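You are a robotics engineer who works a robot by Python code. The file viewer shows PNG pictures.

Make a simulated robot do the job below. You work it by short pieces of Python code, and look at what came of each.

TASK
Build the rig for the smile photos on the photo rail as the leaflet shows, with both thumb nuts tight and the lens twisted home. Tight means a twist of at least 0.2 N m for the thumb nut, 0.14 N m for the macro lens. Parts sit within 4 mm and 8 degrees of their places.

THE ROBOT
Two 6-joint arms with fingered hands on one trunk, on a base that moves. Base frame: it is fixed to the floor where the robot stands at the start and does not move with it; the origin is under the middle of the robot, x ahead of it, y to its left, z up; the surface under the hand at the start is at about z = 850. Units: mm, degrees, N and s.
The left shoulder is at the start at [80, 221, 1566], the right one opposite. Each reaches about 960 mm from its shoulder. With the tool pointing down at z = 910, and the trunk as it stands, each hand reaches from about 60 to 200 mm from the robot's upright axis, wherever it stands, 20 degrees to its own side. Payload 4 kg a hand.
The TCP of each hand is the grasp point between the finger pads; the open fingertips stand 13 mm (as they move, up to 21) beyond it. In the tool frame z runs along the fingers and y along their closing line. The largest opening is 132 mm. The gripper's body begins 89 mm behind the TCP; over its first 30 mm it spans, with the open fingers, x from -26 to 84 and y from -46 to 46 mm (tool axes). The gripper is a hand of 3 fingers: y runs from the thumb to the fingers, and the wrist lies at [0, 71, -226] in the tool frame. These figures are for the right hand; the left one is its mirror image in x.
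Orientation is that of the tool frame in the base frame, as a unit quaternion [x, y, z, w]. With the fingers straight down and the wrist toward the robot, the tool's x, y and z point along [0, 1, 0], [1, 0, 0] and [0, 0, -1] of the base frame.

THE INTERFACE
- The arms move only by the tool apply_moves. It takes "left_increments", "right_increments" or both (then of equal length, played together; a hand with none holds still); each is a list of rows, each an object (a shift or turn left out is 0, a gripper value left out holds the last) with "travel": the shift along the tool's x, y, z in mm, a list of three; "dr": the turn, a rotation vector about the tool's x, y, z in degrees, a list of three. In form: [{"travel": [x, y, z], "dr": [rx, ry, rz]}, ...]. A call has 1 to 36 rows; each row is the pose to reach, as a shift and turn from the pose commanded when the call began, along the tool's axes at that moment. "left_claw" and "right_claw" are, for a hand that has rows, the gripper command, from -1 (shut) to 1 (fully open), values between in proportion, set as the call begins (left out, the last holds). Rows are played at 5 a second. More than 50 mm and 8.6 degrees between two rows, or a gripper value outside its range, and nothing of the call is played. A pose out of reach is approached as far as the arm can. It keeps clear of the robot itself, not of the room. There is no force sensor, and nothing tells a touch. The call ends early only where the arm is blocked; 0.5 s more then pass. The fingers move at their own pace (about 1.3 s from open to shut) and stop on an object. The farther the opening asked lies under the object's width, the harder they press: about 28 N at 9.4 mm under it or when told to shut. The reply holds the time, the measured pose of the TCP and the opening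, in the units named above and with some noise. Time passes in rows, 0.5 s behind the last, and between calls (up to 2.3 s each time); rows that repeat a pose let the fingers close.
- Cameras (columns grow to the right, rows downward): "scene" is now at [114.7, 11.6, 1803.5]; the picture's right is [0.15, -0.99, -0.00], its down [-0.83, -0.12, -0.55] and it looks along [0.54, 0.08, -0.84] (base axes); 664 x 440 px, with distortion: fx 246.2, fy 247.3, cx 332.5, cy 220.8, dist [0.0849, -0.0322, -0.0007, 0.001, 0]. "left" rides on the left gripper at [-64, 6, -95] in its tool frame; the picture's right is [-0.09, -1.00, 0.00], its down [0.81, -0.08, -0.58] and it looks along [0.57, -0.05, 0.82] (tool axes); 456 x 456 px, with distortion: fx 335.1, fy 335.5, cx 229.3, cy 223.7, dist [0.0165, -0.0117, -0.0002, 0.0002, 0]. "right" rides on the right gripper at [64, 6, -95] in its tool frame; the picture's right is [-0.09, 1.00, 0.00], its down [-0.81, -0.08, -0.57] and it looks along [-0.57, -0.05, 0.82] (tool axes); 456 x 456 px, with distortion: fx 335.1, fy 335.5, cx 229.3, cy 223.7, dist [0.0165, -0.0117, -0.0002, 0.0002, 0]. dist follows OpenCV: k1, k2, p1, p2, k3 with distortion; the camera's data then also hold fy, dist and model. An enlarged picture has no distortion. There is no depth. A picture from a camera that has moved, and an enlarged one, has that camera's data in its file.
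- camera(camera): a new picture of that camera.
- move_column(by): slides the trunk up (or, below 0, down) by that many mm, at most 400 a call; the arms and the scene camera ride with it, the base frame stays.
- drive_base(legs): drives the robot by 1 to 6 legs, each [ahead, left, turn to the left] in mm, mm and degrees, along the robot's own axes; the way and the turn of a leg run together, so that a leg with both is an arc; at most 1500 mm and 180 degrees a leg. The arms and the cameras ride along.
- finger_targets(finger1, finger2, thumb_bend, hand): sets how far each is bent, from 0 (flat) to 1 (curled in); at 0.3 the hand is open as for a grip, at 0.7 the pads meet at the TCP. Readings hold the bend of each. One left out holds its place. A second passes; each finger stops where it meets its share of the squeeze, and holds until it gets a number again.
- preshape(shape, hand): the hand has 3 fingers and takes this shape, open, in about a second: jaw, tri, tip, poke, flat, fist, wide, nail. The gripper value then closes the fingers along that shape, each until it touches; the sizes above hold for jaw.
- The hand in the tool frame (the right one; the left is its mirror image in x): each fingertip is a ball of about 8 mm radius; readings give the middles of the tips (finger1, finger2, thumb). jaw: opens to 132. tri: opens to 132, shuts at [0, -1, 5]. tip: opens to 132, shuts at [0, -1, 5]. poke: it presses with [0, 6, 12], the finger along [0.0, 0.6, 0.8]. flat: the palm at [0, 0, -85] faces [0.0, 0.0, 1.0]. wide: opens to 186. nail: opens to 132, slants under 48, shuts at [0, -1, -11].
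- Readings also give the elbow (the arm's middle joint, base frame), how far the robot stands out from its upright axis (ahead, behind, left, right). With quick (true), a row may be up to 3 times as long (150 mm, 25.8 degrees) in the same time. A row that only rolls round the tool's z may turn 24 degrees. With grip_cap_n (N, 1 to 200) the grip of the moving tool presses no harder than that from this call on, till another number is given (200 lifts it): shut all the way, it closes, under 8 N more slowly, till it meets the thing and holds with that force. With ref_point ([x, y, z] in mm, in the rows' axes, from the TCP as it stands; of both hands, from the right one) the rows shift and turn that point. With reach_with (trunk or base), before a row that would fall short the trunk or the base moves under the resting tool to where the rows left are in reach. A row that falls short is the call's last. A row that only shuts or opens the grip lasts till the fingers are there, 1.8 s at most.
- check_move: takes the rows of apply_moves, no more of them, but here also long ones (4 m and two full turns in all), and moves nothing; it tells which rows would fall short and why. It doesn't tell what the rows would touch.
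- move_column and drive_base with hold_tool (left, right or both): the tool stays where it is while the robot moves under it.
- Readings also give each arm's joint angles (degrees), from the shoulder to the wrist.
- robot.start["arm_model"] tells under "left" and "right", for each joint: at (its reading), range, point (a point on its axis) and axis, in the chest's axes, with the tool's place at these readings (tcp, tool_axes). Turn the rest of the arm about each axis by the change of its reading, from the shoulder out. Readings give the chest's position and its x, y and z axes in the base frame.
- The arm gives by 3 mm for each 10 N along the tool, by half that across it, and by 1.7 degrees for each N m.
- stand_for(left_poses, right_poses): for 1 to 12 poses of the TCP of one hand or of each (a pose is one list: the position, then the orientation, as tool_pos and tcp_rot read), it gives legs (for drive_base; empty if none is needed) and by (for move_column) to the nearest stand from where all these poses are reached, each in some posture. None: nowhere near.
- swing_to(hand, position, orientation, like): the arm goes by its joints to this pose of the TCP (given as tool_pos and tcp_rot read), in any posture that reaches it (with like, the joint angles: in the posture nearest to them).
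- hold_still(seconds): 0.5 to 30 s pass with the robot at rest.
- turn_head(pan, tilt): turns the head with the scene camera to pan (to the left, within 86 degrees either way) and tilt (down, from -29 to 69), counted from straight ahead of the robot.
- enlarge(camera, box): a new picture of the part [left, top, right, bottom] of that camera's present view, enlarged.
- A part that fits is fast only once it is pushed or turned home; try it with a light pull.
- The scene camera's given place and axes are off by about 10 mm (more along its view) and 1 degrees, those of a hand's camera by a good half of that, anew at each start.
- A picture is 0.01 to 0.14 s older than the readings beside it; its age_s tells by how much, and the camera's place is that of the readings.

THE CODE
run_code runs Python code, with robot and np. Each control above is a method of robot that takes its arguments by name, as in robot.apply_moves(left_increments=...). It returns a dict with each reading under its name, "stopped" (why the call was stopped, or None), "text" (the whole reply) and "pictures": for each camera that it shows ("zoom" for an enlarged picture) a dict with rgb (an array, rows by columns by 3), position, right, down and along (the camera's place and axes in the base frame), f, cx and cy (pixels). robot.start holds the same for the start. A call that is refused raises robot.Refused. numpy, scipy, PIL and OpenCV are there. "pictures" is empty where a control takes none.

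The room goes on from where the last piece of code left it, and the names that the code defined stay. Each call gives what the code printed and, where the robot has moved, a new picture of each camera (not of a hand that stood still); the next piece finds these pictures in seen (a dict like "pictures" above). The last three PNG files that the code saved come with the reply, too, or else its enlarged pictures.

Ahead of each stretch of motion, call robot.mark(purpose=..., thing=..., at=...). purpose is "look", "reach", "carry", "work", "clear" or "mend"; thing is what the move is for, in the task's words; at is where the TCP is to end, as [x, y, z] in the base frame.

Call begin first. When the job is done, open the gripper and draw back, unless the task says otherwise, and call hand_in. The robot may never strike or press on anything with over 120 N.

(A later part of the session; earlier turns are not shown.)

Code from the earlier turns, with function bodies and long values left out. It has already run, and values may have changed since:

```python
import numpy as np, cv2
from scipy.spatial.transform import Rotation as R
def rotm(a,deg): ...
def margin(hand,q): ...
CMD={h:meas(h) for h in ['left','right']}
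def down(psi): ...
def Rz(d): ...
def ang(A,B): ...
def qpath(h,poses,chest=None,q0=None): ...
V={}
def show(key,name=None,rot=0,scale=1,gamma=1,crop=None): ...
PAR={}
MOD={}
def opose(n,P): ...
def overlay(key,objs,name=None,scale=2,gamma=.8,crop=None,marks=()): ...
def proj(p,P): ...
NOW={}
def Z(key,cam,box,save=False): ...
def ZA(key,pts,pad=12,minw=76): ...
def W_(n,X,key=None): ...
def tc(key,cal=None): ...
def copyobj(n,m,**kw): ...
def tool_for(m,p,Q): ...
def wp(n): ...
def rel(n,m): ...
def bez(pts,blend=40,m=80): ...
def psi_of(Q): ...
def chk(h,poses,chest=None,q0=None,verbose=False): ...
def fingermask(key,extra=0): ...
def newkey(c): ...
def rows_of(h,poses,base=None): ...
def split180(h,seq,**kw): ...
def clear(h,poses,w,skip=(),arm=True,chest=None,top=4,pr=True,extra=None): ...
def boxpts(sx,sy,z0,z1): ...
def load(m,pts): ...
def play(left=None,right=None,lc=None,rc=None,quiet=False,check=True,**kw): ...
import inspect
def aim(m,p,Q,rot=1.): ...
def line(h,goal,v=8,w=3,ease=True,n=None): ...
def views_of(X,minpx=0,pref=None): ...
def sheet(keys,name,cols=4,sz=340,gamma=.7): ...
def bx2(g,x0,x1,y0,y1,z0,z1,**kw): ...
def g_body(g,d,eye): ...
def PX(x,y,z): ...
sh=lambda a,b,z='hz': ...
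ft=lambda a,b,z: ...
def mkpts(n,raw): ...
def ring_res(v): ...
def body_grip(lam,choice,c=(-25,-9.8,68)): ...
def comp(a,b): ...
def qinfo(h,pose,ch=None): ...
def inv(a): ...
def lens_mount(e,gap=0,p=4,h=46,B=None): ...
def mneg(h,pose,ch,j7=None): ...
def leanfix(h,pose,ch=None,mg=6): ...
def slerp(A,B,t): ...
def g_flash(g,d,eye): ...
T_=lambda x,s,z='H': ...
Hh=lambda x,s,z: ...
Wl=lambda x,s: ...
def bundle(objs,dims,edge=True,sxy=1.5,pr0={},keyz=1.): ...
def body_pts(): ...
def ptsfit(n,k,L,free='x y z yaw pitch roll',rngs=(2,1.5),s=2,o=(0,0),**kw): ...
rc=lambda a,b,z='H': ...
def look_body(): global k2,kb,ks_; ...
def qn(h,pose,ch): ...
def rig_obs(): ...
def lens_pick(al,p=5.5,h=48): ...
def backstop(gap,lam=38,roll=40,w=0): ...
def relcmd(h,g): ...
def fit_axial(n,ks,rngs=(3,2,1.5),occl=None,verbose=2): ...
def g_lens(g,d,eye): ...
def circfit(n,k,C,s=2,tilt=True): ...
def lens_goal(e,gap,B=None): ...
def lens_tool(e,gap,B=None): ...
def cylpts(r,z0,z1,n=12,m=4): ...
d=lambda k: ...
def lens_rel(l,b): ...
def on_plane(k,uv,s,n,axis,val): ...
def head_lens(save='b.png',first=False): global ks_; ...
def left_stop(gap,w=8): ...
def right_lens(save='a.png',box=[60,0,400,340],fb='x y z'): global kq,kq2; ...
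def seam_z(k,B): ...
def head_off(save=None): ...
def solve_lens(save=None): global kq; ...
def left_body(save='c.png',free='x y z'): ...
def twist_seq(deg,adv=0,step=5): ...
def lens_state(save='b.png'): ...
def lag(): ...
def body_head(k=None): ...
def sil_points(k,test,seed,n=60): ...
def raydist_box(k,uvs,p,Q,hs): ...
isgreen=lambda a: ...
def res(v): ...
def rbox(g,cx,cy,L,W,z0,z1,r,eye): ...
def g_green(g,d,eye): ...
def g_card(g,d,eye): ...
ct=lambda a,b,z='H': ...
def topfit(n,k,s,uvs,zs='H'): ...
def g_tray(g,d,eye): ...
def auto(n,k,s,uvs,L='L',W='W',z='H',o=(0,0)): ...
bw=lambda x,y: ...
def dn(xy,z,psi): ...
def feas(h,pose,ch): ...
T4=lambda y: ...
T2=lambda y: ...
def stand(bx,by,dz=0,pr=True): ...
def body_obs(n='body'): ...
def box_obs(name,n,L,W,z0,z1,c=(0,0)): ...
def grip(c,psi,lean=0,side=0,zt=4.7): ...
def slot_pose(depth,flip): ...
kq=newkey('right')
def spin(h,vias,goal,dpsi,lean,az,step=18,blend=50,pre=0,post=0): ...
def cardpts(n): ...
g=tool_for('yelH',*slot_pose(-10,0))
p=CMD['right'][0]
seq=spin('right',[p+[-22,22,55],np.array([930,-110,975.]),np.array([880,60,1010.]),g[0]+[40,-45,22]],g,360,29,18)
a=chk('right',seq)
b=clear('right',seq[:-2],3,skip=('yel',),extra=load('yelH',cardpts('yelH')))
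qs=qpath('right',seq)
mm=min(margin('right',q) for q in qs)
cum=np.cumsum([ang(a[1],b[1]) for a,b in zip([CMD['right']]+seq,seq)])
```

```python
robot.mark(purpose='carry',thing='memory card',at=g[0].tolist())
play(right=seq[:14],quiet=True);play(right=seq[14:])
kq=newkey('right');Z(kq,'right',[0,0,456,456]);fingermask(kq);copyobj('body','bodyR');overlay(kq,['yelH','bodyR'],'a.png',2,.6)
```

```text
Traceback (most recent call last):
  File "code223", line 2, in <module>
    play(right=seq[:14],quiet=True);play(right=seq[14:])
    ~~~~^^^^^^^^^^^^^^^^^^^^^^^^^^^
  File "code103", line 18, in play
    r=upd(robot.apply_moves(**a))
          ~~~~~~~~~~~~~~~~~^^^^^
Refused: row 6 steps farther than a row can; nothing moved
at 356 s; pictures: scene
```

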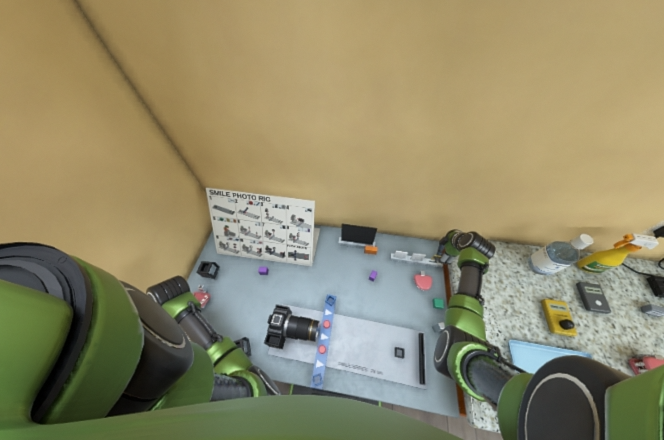

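```python
import inspect
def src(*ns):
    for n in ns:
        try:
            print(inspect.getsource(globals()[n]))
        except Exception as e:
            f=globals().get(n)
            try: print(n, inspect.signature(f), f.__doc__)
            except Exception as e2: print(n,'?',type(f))
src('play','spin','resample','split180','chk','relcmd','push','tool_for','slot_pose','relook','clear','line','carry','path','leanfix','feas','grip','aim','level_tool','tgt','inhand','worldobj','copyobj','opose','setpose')
print(CMD, NOW)
print(len(seq))
```

```text
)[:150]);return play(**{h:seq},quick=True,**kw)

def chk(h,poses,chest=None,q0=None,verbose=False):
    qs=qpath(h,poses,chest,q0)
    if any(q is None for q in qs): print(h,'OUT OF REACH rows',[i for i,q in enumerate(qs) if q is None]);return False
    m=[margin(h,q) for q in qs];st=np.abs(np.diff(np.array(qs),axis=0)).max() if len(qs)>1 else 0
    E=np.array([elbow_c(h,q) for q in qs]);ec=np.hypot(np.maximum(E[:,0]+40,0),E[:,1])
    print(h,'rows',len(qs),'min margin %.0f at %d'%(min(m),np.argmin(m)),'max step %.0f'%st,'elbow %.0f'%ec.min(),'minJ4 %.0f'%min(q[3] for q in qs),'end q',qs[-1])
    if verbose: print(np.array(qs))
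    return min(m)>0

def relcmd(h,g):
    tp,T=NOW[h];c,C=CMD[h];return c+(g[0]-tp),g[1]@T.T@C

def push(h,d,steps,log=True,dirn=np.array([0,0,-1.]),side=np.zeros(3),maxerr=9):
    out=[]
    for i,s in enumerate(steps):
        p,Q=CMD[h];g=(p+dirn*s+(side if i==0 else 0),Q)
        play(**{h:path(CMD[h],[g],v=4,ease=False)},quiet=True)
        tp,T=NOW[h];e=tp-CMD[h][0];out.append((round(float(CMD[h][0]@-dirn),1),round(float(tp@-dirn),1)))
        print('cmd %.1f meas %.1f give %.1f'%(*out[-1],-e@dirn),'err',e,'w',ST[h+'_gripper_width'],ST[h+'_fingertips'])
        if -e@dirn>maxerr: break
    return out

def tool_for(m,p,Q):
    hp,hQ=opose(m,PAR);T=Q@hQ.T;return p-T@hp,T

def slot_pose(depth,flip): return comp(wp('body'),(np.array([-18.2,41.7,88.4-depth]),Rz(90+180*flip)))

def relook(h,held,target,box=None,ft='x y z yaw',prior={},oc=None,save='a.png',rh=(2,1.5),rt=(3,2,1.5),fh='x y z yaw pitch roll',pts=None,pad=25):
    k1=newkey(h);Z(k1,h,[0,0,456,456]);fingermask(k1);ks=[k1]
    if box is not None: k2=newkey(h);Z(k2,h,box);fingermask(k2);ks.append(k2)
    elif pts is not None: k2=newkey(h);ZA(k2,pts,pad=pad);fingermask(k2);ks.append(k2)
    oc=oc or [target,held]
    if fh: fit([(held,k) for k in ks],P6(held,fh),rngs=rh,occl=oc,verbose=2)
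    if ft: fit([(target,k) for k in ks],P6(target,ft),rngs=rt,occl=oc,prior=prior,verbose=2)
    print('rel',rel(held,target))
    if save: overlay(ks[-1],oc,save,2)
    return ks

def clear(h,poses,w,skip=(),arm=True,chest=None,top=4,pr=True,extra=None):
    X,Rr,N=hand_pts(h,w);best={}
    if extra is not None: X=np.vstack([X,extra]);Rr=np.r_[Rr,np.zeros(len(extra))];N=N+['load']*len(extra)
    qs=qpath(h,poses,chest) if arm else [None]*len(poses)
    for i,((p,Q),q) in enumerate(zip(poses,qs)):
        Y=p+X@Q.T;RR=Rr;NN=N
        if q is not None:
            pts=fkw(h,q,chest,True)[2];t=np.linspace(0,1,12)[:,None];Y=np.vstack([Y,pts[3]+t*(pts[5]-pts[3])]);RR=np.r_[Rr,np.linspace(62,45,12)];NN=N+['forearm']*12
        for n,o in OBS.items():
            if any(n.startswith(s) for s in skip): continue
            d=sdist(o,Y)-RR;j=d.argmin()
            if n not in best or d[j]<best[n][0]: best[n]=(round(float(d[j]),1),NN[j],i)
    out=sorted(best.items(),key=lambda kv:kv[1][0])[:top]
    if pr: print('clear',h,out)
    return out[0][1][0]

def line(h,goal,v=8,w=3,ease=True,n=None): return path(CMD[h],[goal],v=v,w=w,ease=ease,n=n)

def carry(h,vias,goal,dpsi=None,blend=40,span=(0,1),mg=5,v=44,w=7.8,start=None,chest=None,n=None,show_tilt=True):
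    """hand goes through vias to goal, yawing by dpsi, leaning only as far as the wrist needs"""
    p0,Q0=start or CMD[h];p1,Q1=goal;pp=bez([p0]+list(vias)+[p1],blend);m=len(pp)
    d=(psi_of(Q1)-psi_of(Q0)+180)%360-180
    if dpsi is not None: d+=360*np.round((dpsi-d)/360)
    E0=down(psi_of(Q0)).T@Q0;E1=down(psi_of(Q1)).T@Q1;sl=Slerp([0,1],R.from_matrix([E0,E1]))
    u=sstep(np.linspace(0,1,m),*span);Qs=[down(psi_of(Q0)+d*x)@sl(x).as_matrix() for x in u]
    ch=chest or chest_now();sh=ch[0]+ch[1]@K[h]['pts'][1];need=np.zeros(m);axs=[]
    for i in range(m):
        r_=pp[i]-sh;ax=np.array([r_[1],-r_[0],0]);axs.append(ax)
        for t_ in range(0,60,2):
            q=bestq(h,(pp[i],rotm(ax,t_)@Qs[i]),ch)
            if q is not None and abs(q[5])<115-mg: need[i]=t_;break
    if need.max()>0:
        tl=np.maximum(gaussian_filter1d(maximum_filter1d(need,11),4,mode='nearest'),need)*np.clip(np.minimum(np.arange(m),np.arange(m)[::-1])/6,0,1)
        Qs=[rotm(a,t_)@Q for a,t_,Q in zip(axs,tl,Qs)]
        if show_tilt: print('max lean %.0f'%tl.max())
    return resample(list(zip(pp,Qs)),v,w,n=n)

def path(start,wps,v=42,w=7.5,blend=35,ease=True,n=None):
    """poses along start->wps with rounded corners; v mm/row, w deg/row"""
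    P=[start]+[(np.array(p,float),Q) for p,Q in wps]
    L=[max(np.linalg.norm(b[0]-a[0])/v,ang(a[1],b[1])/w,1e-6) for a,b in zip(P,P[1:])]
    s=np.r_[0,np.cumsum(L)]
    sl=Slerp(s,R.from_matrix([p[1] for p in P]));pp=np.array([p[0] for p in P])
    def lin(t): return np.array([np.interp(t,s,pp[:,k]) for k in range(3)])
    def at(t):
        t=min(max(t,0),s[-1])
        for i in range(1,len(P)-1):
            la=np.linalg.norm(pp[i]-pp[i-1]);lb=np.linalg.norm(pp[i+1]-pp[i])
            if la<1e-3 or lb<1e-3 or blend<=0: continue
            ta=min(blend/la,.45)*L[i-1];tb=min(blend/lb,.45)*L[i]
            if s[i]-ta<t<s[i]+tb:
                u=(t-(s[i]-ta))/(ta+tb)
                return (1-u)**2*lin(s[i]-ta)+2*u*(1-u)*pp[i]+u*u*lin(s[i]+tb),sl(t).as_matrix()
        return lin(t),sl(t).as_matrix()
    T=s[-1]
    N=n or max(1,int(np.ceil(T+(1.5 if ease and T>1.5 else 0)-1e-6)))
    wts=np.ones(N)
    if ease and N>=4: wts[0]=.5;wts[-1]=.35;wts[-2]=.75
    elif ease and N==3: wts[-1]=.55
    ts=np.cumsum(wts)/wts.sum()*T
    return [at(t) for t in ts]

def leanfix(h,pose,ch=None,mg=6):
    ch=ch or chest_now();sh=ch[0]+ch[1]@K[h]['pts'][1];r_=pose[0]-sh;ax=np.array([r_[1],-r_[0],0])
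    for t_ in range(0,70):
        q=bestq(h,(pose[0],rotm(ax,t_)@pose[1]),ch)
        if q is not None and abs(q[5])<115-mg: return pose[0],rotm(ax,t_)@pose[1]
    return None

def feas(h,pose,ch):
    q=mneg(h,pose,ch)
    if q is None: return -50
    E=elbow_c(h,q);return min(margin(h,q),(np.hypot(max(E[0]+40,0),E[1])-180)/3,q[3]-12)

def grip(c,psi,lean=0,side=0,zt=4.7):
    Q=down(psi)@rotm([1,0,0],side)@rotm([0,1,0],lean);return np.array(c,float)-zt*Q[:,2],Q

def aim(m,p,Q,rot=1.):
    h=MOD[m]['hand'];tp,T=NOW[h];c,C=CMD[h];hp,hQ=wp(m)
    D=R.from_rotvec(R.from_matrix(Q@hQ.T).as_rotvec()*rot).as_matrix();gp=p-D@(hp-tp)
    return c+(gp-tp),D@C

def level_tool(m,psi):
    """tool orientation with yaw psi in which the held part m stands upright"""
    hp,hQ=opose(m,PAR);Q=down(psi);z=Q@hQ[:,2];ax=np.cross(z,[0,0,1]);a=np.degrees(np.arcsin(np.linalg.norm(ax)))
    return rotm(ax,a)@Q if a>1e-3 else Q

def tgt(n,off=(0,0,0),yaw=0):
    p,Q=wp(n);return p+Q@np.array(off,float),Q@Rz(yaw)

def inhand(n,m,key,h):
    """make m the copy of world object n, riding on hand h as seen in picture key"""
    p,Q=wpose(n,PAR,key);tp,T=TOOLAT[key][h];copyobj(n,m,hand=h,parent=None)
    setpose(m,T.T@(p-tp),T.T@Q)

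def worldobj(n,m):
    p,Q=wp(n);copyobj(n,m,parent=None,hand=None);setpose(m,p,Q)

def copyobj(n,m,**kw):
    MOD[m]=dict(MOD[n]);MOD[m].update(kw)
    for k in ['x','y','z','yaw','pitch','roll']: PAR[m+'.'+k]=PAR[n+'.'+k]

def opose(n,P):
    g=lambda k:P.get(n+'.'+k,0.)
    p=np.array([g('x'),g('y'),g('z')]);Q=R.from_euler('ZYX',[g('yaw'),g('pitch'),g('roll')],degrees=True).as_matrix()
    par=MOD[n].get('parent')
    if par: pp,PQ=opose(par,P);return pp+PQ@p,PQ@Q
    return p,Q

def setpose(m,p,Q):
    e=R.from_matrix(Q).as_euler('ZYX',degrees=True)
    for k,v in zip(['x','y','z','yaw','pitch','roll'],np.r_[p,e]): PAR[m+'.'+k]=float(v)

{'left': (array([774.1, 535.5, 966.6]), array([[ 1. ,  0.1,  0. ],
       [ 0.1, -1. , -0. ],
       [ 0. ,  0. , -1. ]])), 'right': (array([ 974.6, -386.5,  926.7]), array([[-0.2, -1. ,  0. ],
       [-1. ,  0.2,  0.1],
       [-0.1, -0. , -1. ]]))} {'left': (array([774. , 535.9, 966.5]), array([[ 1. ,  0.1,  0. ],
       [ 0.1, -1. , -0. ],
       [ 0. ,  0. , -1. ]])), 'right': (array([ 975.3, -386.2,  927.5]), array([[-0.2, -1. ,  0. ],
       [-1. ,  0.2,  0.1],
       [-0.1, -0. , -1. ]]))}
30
at 356 s; pictures: none, as the robot has not moved
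```

```python
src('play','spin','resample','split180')
np.set_printoptions(precision=1,suppress=True,linewidth=160)
prev=CMD['right']
for i,(p,Q) in enumerate(seq):
    d=prev[1].T@Q;rv=np.degrees(R.from_matrix(d).as_rotvec())
    print(i,p,'psi %.0f'%psi_of(Q),'tilt %.1f'%np.degrees(np.arccos(-Q[2,2])),'step %.0f'%np.linalg.norm(p-prev[0]),rv);prev=(p,Q)
print(np.array(qpath('right',seq,None))[[0,4,10,20,25,29]])
```

```text
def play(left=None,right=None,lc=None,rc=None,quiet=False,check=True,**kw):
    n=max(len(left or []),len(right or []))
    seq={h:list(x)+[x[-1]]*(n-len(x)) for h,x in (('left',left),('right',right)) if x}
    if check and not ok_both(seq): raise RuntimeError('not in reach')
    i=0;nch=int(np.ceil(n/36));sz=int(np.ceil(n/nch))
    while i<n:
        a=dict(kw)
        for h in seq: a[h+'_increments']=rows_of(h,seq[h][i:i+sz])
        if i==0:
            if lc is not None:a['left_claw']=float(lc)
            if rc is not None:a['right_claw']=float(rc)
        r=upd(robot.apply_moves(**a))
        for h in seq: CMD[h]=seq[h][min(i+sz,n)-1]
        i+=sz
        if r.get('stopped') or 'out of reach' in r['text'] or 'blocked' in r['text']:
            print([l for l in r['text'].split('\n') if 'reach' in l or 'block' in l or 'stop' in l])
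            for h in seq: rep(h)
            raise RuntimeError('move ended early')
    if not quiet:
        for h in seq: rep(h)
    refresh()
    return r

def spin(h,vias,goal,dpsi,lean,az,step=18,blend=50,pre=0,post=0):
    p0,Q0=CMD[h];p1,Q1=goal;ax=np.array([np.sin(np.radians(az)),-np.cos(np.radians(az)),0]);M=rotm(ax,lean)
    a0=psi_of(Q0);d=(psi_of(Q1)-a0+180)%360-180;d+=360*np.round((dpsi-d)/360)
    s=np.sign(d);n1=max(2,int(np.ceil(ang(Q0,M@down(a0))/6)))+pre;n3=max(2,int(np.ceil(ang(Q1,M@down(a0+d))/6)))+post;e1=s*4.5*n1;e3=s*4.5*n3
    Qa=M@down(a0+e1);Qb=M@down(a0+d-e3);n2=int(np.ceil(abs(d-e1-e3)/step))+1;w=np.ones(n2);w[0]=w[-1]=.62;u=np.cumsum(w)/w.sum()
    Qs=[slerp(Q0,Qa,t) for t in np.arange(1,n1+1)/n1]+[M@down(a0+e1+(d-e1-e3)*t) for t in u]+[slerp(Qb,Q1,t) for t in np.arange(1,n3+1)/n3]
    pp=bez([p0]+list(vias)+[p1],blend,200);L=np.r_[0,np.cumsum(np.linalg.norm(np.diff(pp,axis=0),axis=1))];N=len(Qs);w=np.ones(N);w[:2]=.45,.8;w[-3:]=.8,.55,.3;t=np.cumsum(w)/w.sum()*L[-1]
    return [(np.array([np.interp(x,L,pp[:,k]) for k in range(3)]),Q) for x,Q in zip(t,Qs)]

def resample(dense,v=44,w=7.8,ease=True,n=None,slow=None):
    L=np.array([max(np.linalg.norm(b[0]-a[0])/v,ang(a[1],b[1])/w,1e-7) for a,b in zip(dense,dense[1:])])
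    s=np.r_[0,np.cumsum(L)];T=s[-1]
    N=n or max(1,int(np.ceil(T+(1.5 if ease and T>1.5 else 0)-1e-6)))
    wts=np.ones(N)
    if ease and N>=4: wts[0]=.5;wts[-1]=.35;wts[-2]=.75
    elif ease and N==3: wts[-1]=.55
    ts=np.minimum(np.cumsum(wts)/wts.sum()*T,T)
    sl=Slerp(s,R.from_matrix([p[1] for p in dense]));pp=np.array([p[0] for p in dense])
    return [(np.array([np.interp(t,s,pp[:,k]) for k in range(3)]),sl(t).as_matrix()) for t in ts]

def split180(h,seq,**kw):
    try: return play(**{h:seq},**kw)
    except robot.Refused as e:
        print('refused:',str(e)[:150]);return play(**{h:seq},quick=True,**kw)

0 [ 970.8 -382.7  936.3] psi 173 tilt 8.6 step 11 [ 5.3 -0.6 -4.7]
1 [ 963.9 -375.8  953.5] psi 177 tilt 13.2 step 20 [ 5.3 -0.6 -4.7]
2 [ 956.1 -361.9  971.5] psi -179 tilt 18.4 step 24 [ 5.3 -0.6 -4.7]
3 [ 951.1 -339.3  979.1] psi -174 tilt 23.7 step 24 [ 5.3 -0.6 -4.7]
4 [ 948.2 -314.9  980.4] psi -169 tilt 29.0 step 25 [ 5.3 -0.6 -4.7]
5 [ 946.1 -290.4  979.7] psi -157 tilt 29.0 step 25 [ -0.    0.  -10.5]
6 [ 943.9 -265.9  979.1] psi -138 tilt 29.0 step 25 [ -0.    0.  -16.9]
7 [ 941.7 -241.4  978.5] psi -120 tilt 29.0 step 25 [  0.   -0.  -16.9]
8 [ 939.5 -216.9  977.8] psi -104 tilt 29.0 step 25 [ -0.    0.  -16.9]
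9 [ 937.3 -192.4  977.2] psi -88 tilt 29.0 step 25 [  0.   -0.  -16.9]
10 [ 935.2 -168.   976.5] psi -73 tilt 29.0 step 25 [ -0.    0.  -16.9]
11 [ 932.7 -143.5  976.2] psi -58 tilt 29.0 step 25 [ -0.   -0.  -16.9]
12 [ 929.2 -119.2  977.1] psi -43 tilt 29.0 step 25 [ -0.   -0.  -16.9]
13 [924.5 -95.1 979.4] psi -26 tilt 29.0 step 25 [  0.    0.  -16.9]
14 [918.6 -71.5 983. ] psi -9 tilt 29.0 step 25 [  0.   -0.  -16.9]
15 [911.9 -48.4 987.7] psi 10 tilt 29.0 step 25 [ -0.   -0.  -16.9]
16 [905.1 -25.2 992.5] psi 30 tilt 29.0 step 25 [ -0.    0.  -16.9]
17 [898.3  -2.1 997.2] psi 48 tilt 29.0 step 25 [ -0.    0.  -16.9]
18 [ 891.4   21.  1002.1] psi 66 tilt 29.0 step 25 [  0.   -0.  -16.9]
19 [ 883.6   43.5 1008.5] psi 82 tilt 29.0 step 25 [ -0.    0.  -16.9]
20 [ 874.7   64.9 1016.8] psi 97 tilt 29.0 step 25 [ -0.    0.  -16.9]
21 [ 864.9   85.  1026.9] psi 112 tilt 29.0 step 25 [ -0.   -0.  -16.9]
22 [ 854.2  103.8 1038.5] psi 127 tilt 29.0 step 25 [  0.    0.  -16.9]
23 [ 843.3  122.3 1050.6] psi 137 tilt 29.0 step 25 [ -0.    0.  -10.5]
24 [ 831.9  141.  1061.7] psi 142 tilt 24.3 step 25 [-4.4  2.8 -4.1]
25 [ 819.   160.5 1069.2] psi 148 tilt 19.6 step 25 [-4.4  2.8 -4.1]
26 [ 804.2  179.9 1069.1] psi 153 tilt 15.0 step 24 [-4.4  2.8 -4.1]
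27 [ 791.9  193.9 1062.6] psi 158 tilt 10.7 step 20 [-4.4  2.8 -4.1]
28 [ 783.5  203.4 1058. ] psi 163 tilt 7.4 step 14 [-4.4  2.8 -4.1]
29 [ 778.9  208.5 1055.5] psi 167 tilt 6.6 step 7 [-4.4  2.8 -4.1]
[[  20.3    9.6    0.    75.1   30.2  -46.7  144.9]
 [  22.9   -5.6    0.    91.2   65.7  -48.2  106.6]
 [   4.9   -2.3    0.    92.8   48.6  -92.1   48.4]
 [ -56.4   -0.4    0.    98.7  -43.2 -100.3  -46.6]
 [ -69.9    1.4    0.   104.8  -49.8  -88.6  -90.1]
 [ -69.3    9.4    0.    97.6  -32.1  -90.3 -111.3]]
at 356 s; pictures: none, as the robot has not moved
```

```python
robot.mark(purpose='carry',thing='yellow memory card',at=[float(x) for x in seq[-1][0]])
for a,b in ((0,10),(10,20),(20,30)):
    play(right=seq[a:b],quick=True,quiet=b<30)
print(rel('yelH','body'))
pts=np.vstack([W_('body',np.array([[-45,30,88.4],[8,30,88.4],[-45,52,88.4],[8,52,88.4]])),wp('yelH')[0]+[0,0,30],wp('yelH')[0]])
k1=newkey('right');Z(k1,'right',[0,0,456,456]);overlay(k1,['body','yelH'],'a.png',2)
k2=newkey('right');ZA(k2,pts,pad=25);overlay(k2,['body','yelH'],'b.png',2)
print(k1,k2)
```

```text
right pos [ 779.3  208.8 1058.5] err [0.4 0.3 3. ] rot err [0.08, -0.0, -0.04] w 0.0 t 365.0
(array([-18.6,  42. , 101.4]), array([90. ,  0. ,  0.1]))
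r_215 r_216
at 365 s; pictures: scene, right, a.png, b.png
```

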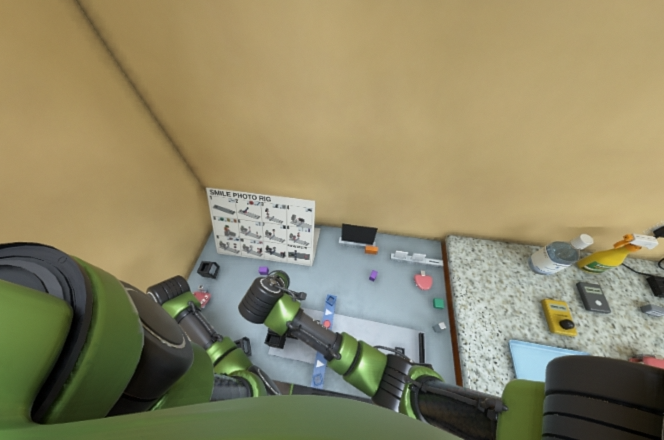

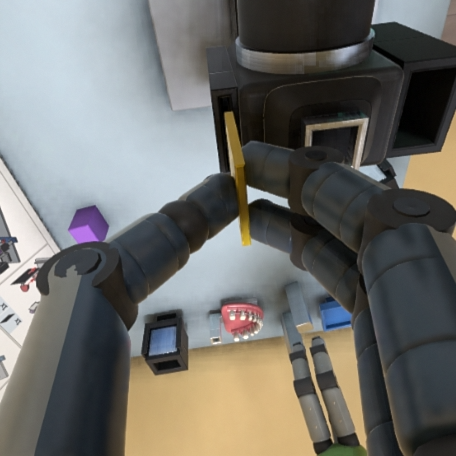

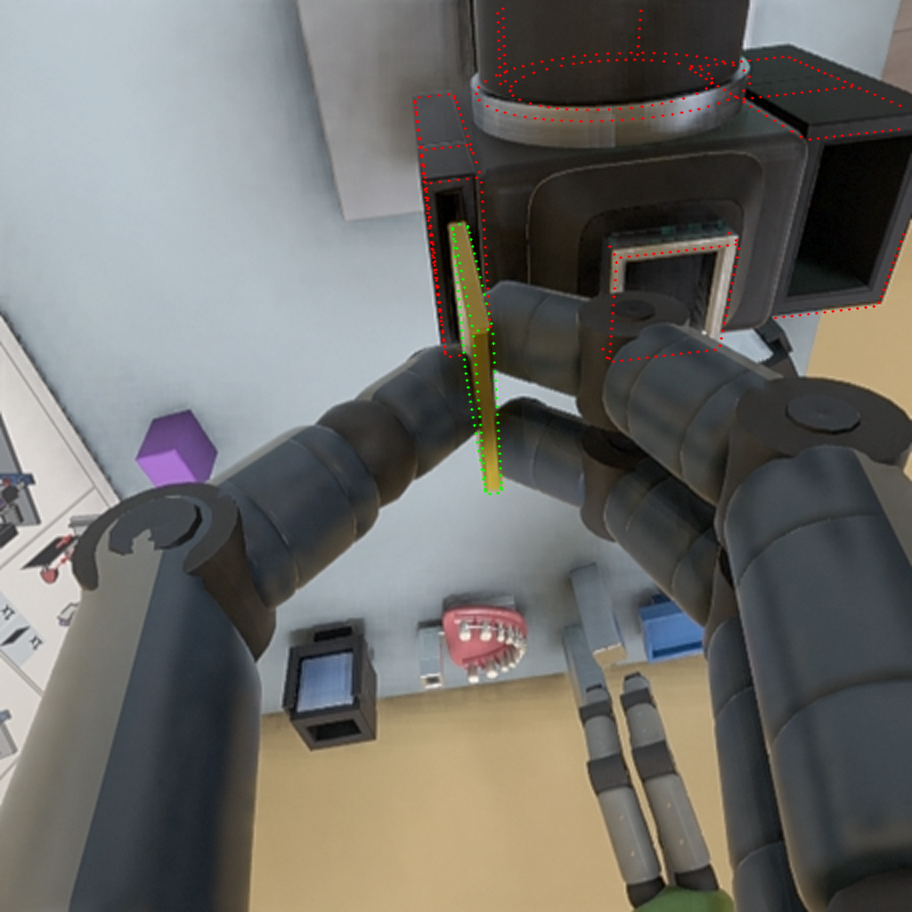

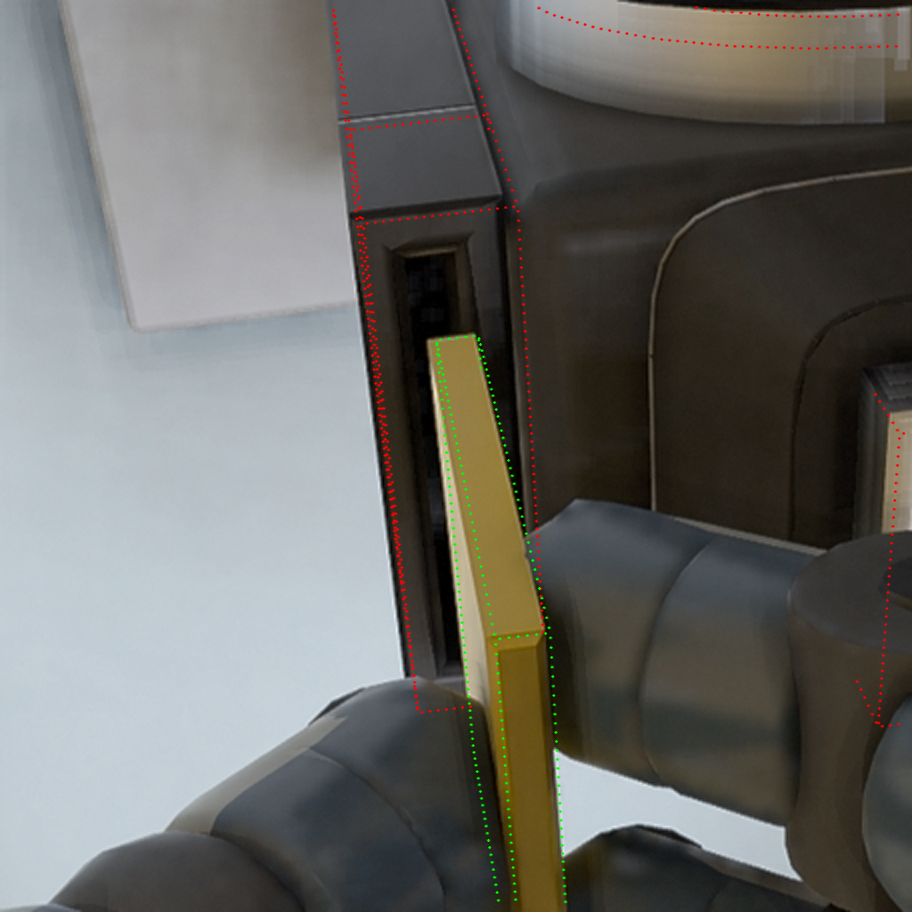

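```python
pts=np.vstack([W_('body',np.array([[-42,34,88.4],[5,34,88.4],[-42,49,88.4],[5,49,88.4]]))])
k3=newkey('right');ZA(k3,pts,pad=4);show(k3,'a.png',0,2,.6);print(k3,V[k3]['f'],V[k3]['rgb'].shape)
pts=W_('yelH',[[0,-18,43],[0,18,43],[0,-18,0],[0,18,0]])
k4=newkey('right');ZA(k4,pts,pad=6);show(k4,'b.png',0,2,.8);print(k4)
print(proj(tc(k4),W_('yelH',[[sx*1.55,sy*18,z] for z in (0,43.28) for sy in (1,-1) for sx in (1,-1)]))*2+.5)
```

```text
r_217 1478.9 (456, 456, 3)
r_218
[[420.9 493. ]
 [460.6 488.4]
 [379.9  41. ]
 [426.3  35.8]
 [484.8 879.7]
 [534.6 873.8]
 [445.1 371.7]
 [505.8 364.7]]
at 365 s; pictures: a.png, b.png
```

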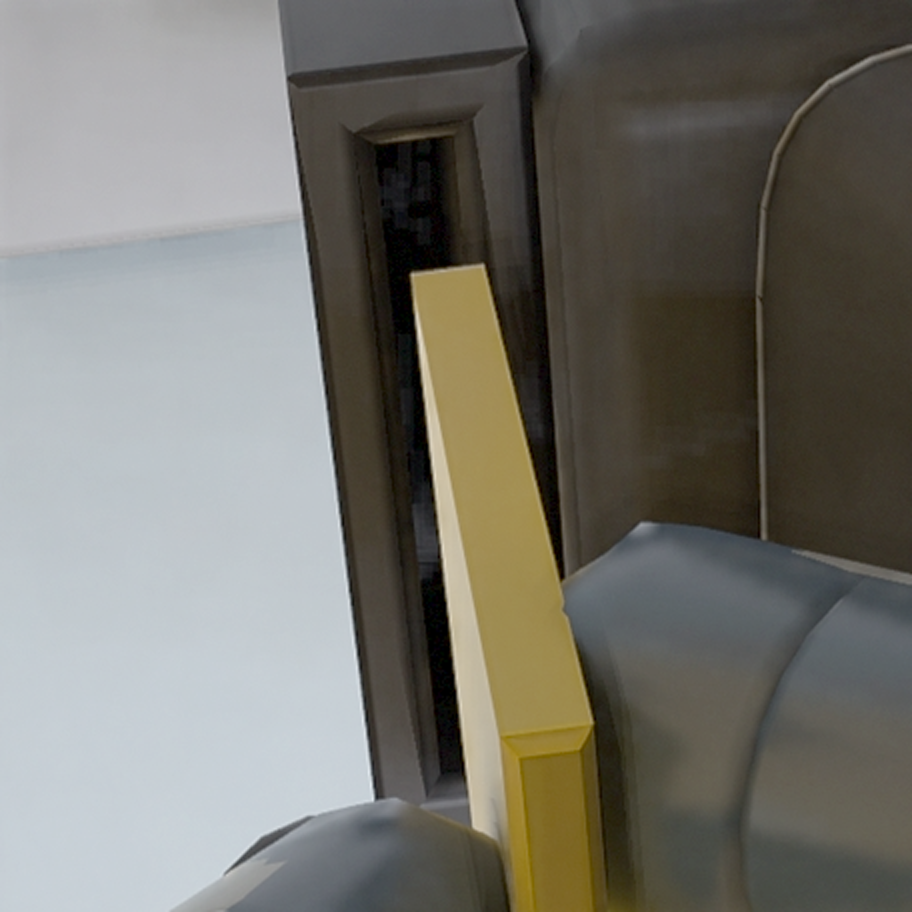

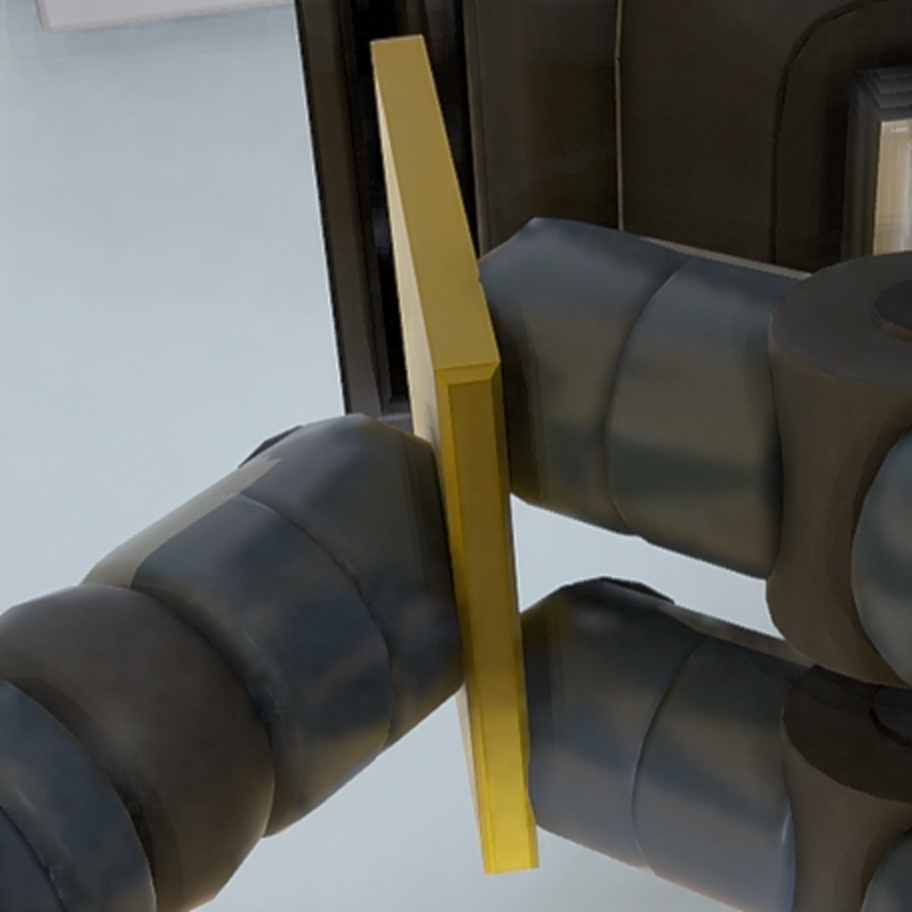

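```python
PAR['yel:T']=3.3;T=1.65
L=[((T,-18,0.6),371,41),((-T,-18,0.6),421,35),((T,-18,42.7),435,369),((-T,-18,42.7),499,362),((T,17.6,43),485,873),((-T,17.6,43),537,868)]
old=opose('yelH',PAR)
ptsfit('yelH',k4,L,rngs=None,prior={'yelH.x':1,'yelH.y':1,'yelH.z':1,'yelH.yaw':1.5,'yelH.pitch':1.5,'yelH.roll':1.5},verbose=2)
print(proj(tc(k4),W_('yelH',[l[0] for l in L]))*2+.5)
print(rel('yelH','body'))
for nm,uv,z in [('outer mouth',(343,123),88.4),('outer mouth',(483,107),88.4),('outer mouth far',(420,800),88.4),('inner',(370,143),87.4),('inner',(458,136),87.4),('inner far',(437,777),87.4),('top',(289,84),88.4),('top',(528,55),88.4),('edge',(375,798),88.2)]:
    print(nm,on_plane(k3,uv,2,'body',2,z))
```

```text
yelH.x=3.51(0.22)  yelH.y=-1.88(0.16)  yelH.z=40.93(0.39)  yelH.yaw=-90.81(0.26)  yelH.pitch=4.73(0.24)  yelH.roll=174.84(0.24)
[[371.4  41.7]
 [421.1  35.3]
 [434.8 369.7]
 [499.5 361.4]
 [484.2 873.5]
 [537.3 866.5]]
(array([-18.1,  42.3, 101.9]), array([90.8, -0.1, -0.3]))
outer mouth [ 2.2 46.4 88.4]
outer mouth [ 2.2 39.4 88.4]
outer mouth far [-37.2  46.1  88.4]
inner [ 0.7 45.1 87.4]
inner [ 0.5 40.7 87.4]
inner far [-36.4  44.9  87.4]
top [ 4.4 48.8 88.4]
top [ 4.5 36.9 88.4]
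edge [-36.8  48.7  88.2]
at 365 s; pictures: none, as the robot has not moved
```

```python
copyobj('body','bodyR')
k5=newkey('right');ZA(k5,W_('body',[[4,-66,88],[-40,-66,88],[4,48,88],[-40,48,88]]),pad=8);fingermask(k5);fingermask(k1)
show(k5,'a.png',0,2,.55)
print(k5, (proj(tc(k5),W_('body',[[3.9,-66.35,88.4],[-40.6,-66.35,88.4],[3.9,47.85,88.4],[3.9,-36.4,88.4],[-40.6,-36.4,88.4],[-18+12.25,12.25,114.4],[-18+12.25,-12.25,114.4]]))*2+.5))
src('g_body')
```

```text
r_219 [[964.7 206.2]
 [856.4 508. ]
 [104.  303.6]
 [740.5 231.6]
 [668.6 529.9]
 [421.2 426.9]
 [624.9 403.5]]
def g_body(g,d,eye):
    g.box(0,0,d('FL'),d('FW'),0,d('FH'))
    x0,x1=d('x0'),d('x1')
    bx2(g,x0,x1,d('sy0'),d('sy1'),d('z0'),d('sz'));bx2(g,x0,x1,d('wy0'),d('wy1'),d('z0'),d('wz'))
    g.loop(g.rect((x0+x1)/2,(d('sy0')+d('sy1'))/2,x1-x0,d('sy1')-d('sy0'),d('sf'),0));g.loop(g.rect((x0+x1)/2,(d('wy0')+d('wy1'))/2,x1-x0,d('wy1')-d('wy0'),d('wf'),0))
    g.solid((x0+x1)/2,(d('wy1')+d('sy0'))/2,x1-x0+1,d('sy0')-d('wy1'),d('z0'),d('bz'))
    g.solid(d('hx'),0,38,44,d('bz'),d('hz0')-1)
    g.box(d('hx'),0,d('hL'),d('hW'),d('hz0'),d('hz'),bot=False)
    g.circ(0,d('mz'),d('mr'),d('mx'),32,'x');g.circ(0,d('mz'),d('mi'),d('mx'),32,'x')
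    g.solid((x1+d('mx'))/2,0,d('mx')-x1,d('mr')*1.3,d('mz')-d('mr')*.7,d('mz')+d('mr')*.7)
at 365 s; pictures: a.png
```

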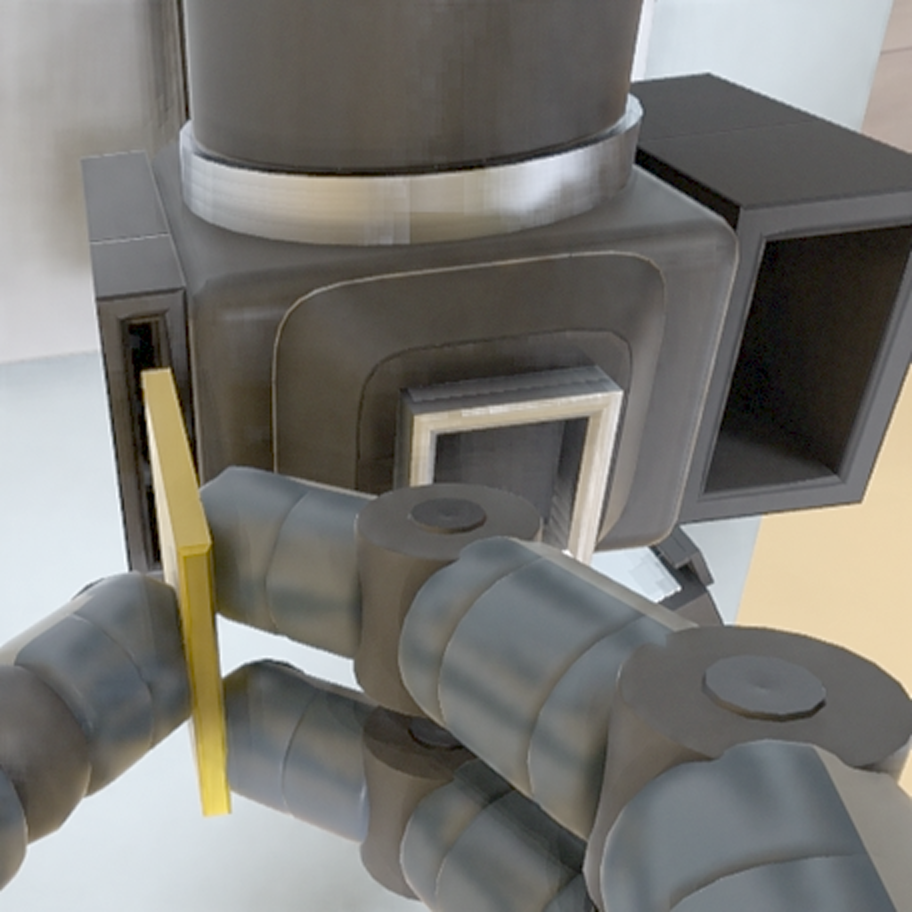

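```python
print({k:round(v,2) for k,v in PAR.items() if k.startswith('body:')})
L=[((3.9,47.85,88.2),95,298),((-40.6,-66.35,88.0),862,502),((3.9,-36.4,88.0),741,210),((-18+12.25,12.25,114.1),411,416),((-18+12.25,-12.25,114.1),623,391),((3.9,47.85,PAR['body:z0']),80,156),((3.9,-66.35,PAR['body:z0']),709,72),((3.9,47.85,64.7),89,242)]
copyobj('body','bodyR')
ptsfit('bodyR',k5,L,free='x y z yaw',rngs=None,verbose=2)
print((proj(tc(k5),W_('bodyR',[l[0] for l in L]))*2+.5)-np.array([l[1:] for l in L]));print(rel('bodyR','body'))
ptsfit('bodyR',k5,L,rngs=None,verbose=2)
print((proj(tc(k5),W_('bodyR',[l[0] for l in L]))*2+.5)-np.array([l[1:] for l in L]));print(rel('bodyR','body'))
overlay(k5,['bodyR','yelH'],'a.png',2,.55)
for nm,uv,z in [('outer mouth',(343,123),88.4),('outer mouth',(483,107),88.4),('outer mouth far',(420,800),88.4),('inner',(370,143),87.4),('inner',(458,136),87.4),('inner far',(437,777),87.4),('top',(289,84),88.4),('top',(528,55),88.4),('edge',(375,798),88.2)]:
    print(nm,on_plane(k3,uv,2,'bodyR',2,z))
print(rel('yelH','bodyR'))
```

```text
{'body:FL': 60.0, 'body:FW': 40.0, 'body:FH': 12.5, 'body:x0': np.float64(-40.63), 'body:x1': np.float64(3.93), 'body:sy0': 35.85, 'body:sy1': 47.85, 'body:z0': np.float64(12.63), 'body:sz': np.float64(88.44), 'body:sf': np.float64(64.71), 'body:wy0': -66.35, 'body:wy1': -35.85, 'body:wz': np.float64(87.97), 'body:wf': np.float64(52.0), 'body:bz': 92, 'body:hx': np.float64(-18.04), 'body:hL': np.float64(24.44), 'body:hW': 24.6, 'body:hz0': np.float64(107.1), 'body:hz': np.float64(114.41), 'body:mz': np.float64(55.54), 'body:mr': np.float64(32.78), 'body:mi': np.float64(24.32), 'body:mx': np.float64(12.22)}
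bodyR.x=733.22(0.19)  bodyR.y=198.72(0.26)  bodyR.z=917.31(0.53)  bodyR.yaw=-102.48(0.18)
[[-1.5 -1.3]
 [ 1.5 -6.9]
 [ 0.4  4. ]
 [ 5.2  1. ]
 [ 1.3 -0.4]
 [-3.3 -0.6]
 [-4.5  4. ]
 [-2.  -0. ]]
(array([2.2, 1.2, 1.8]), array([0.8, 0. , 0. ]))
bodyR.x=732.49(0.35)  bodyR.y=198.86(0.39)  bodyR.z=917.04(0.55)  bodyR.yaw=-102.36(0.19)  bodyR.pitch=-0.08(0.24)  bodyR.roll=-0.52(0.21)
[[-1.9 -1.5]
 [ 2.8 -6.3]
 [ 0.1  4.4]
 [ 2.   1.2]
 [-1.8  0.2]
 [ 0.1 -1.4]
 [-0.   3.1]
 [-0.9 -0.4]]
(array([2.2, 0.5, 1.5]), array([ 0.9, -0.1, -0.5]))
outer mouth [ 1.2 45.1 88.4]
outer mouth [ 1.1 38.2 88.4]
outer mouth far [-37.9  45.4  88.4]
inner [-0.3 43.9 87.4]
inner [-0.5 39.5 87.4]
inner far [-37.2  44.3  87.4]
top [ 3.4 47.5 88.4]
top [ 3.3 35.7 88.4]
edge [-37.6  48.   88.2]
(array([-19.6,  41.2, 100.7]), array([89.9, -0.6, -0.3]))
at 365 s; pictures: a.png
```

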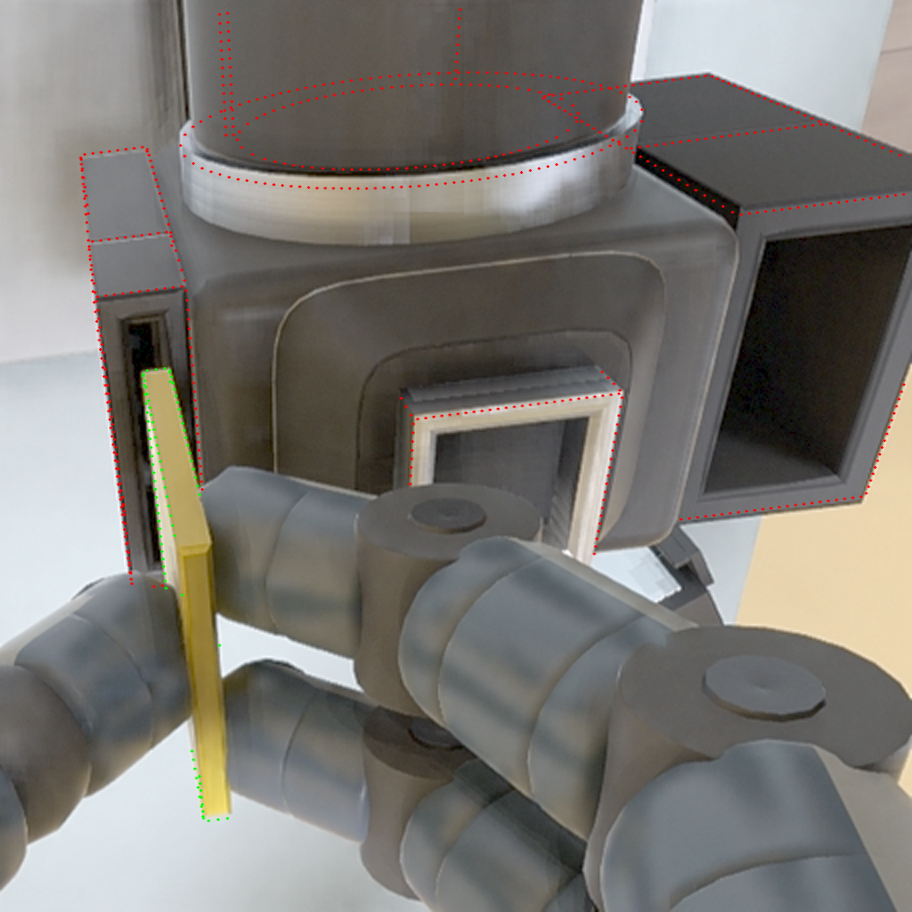

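```python
def slotR(z,dx=0,dy=0): return comp(wp('bodyR'),(np.array([-18.6+dx,41.8+dy,z]),Rz(90)))
g=aim('yelH',*slotR(90.6))
print(g[0]-CMD['right'][0])
robot.mark(purpose='carry',thing='yellow memory card',at=[float(x) for x in aim('yelH',*slotR(75))[0]])
play(right=line('right',g,v=5))
print(rel('yelH','bodyR'))
pts=np.vstack([W_('bodyR',np.array([[-42,34,88.4],[5,34,88.4],[-42,49,88.4],[5,49,88.4]]))])
k3=newkey('right');ZA(k3,pts,pad=4);show(k3,'a.png',0,2,.6);overlay(k3,['bodyR','yelH'],'b.png',2,.6)
```

```text
[  0.7  -1.3 -10.2]
right pos [ 779.4  208.5 1045.2] err [-0.2  1.2 -0.1] rot err [0.21, 0.02, -0.15] w 0.0 t 366.1
(array([-19.5,  41. ,  87.5]), array([89.9,  0.1,  0.1]))
at 366 s; pictures: scene, right, a.png, b.png
```

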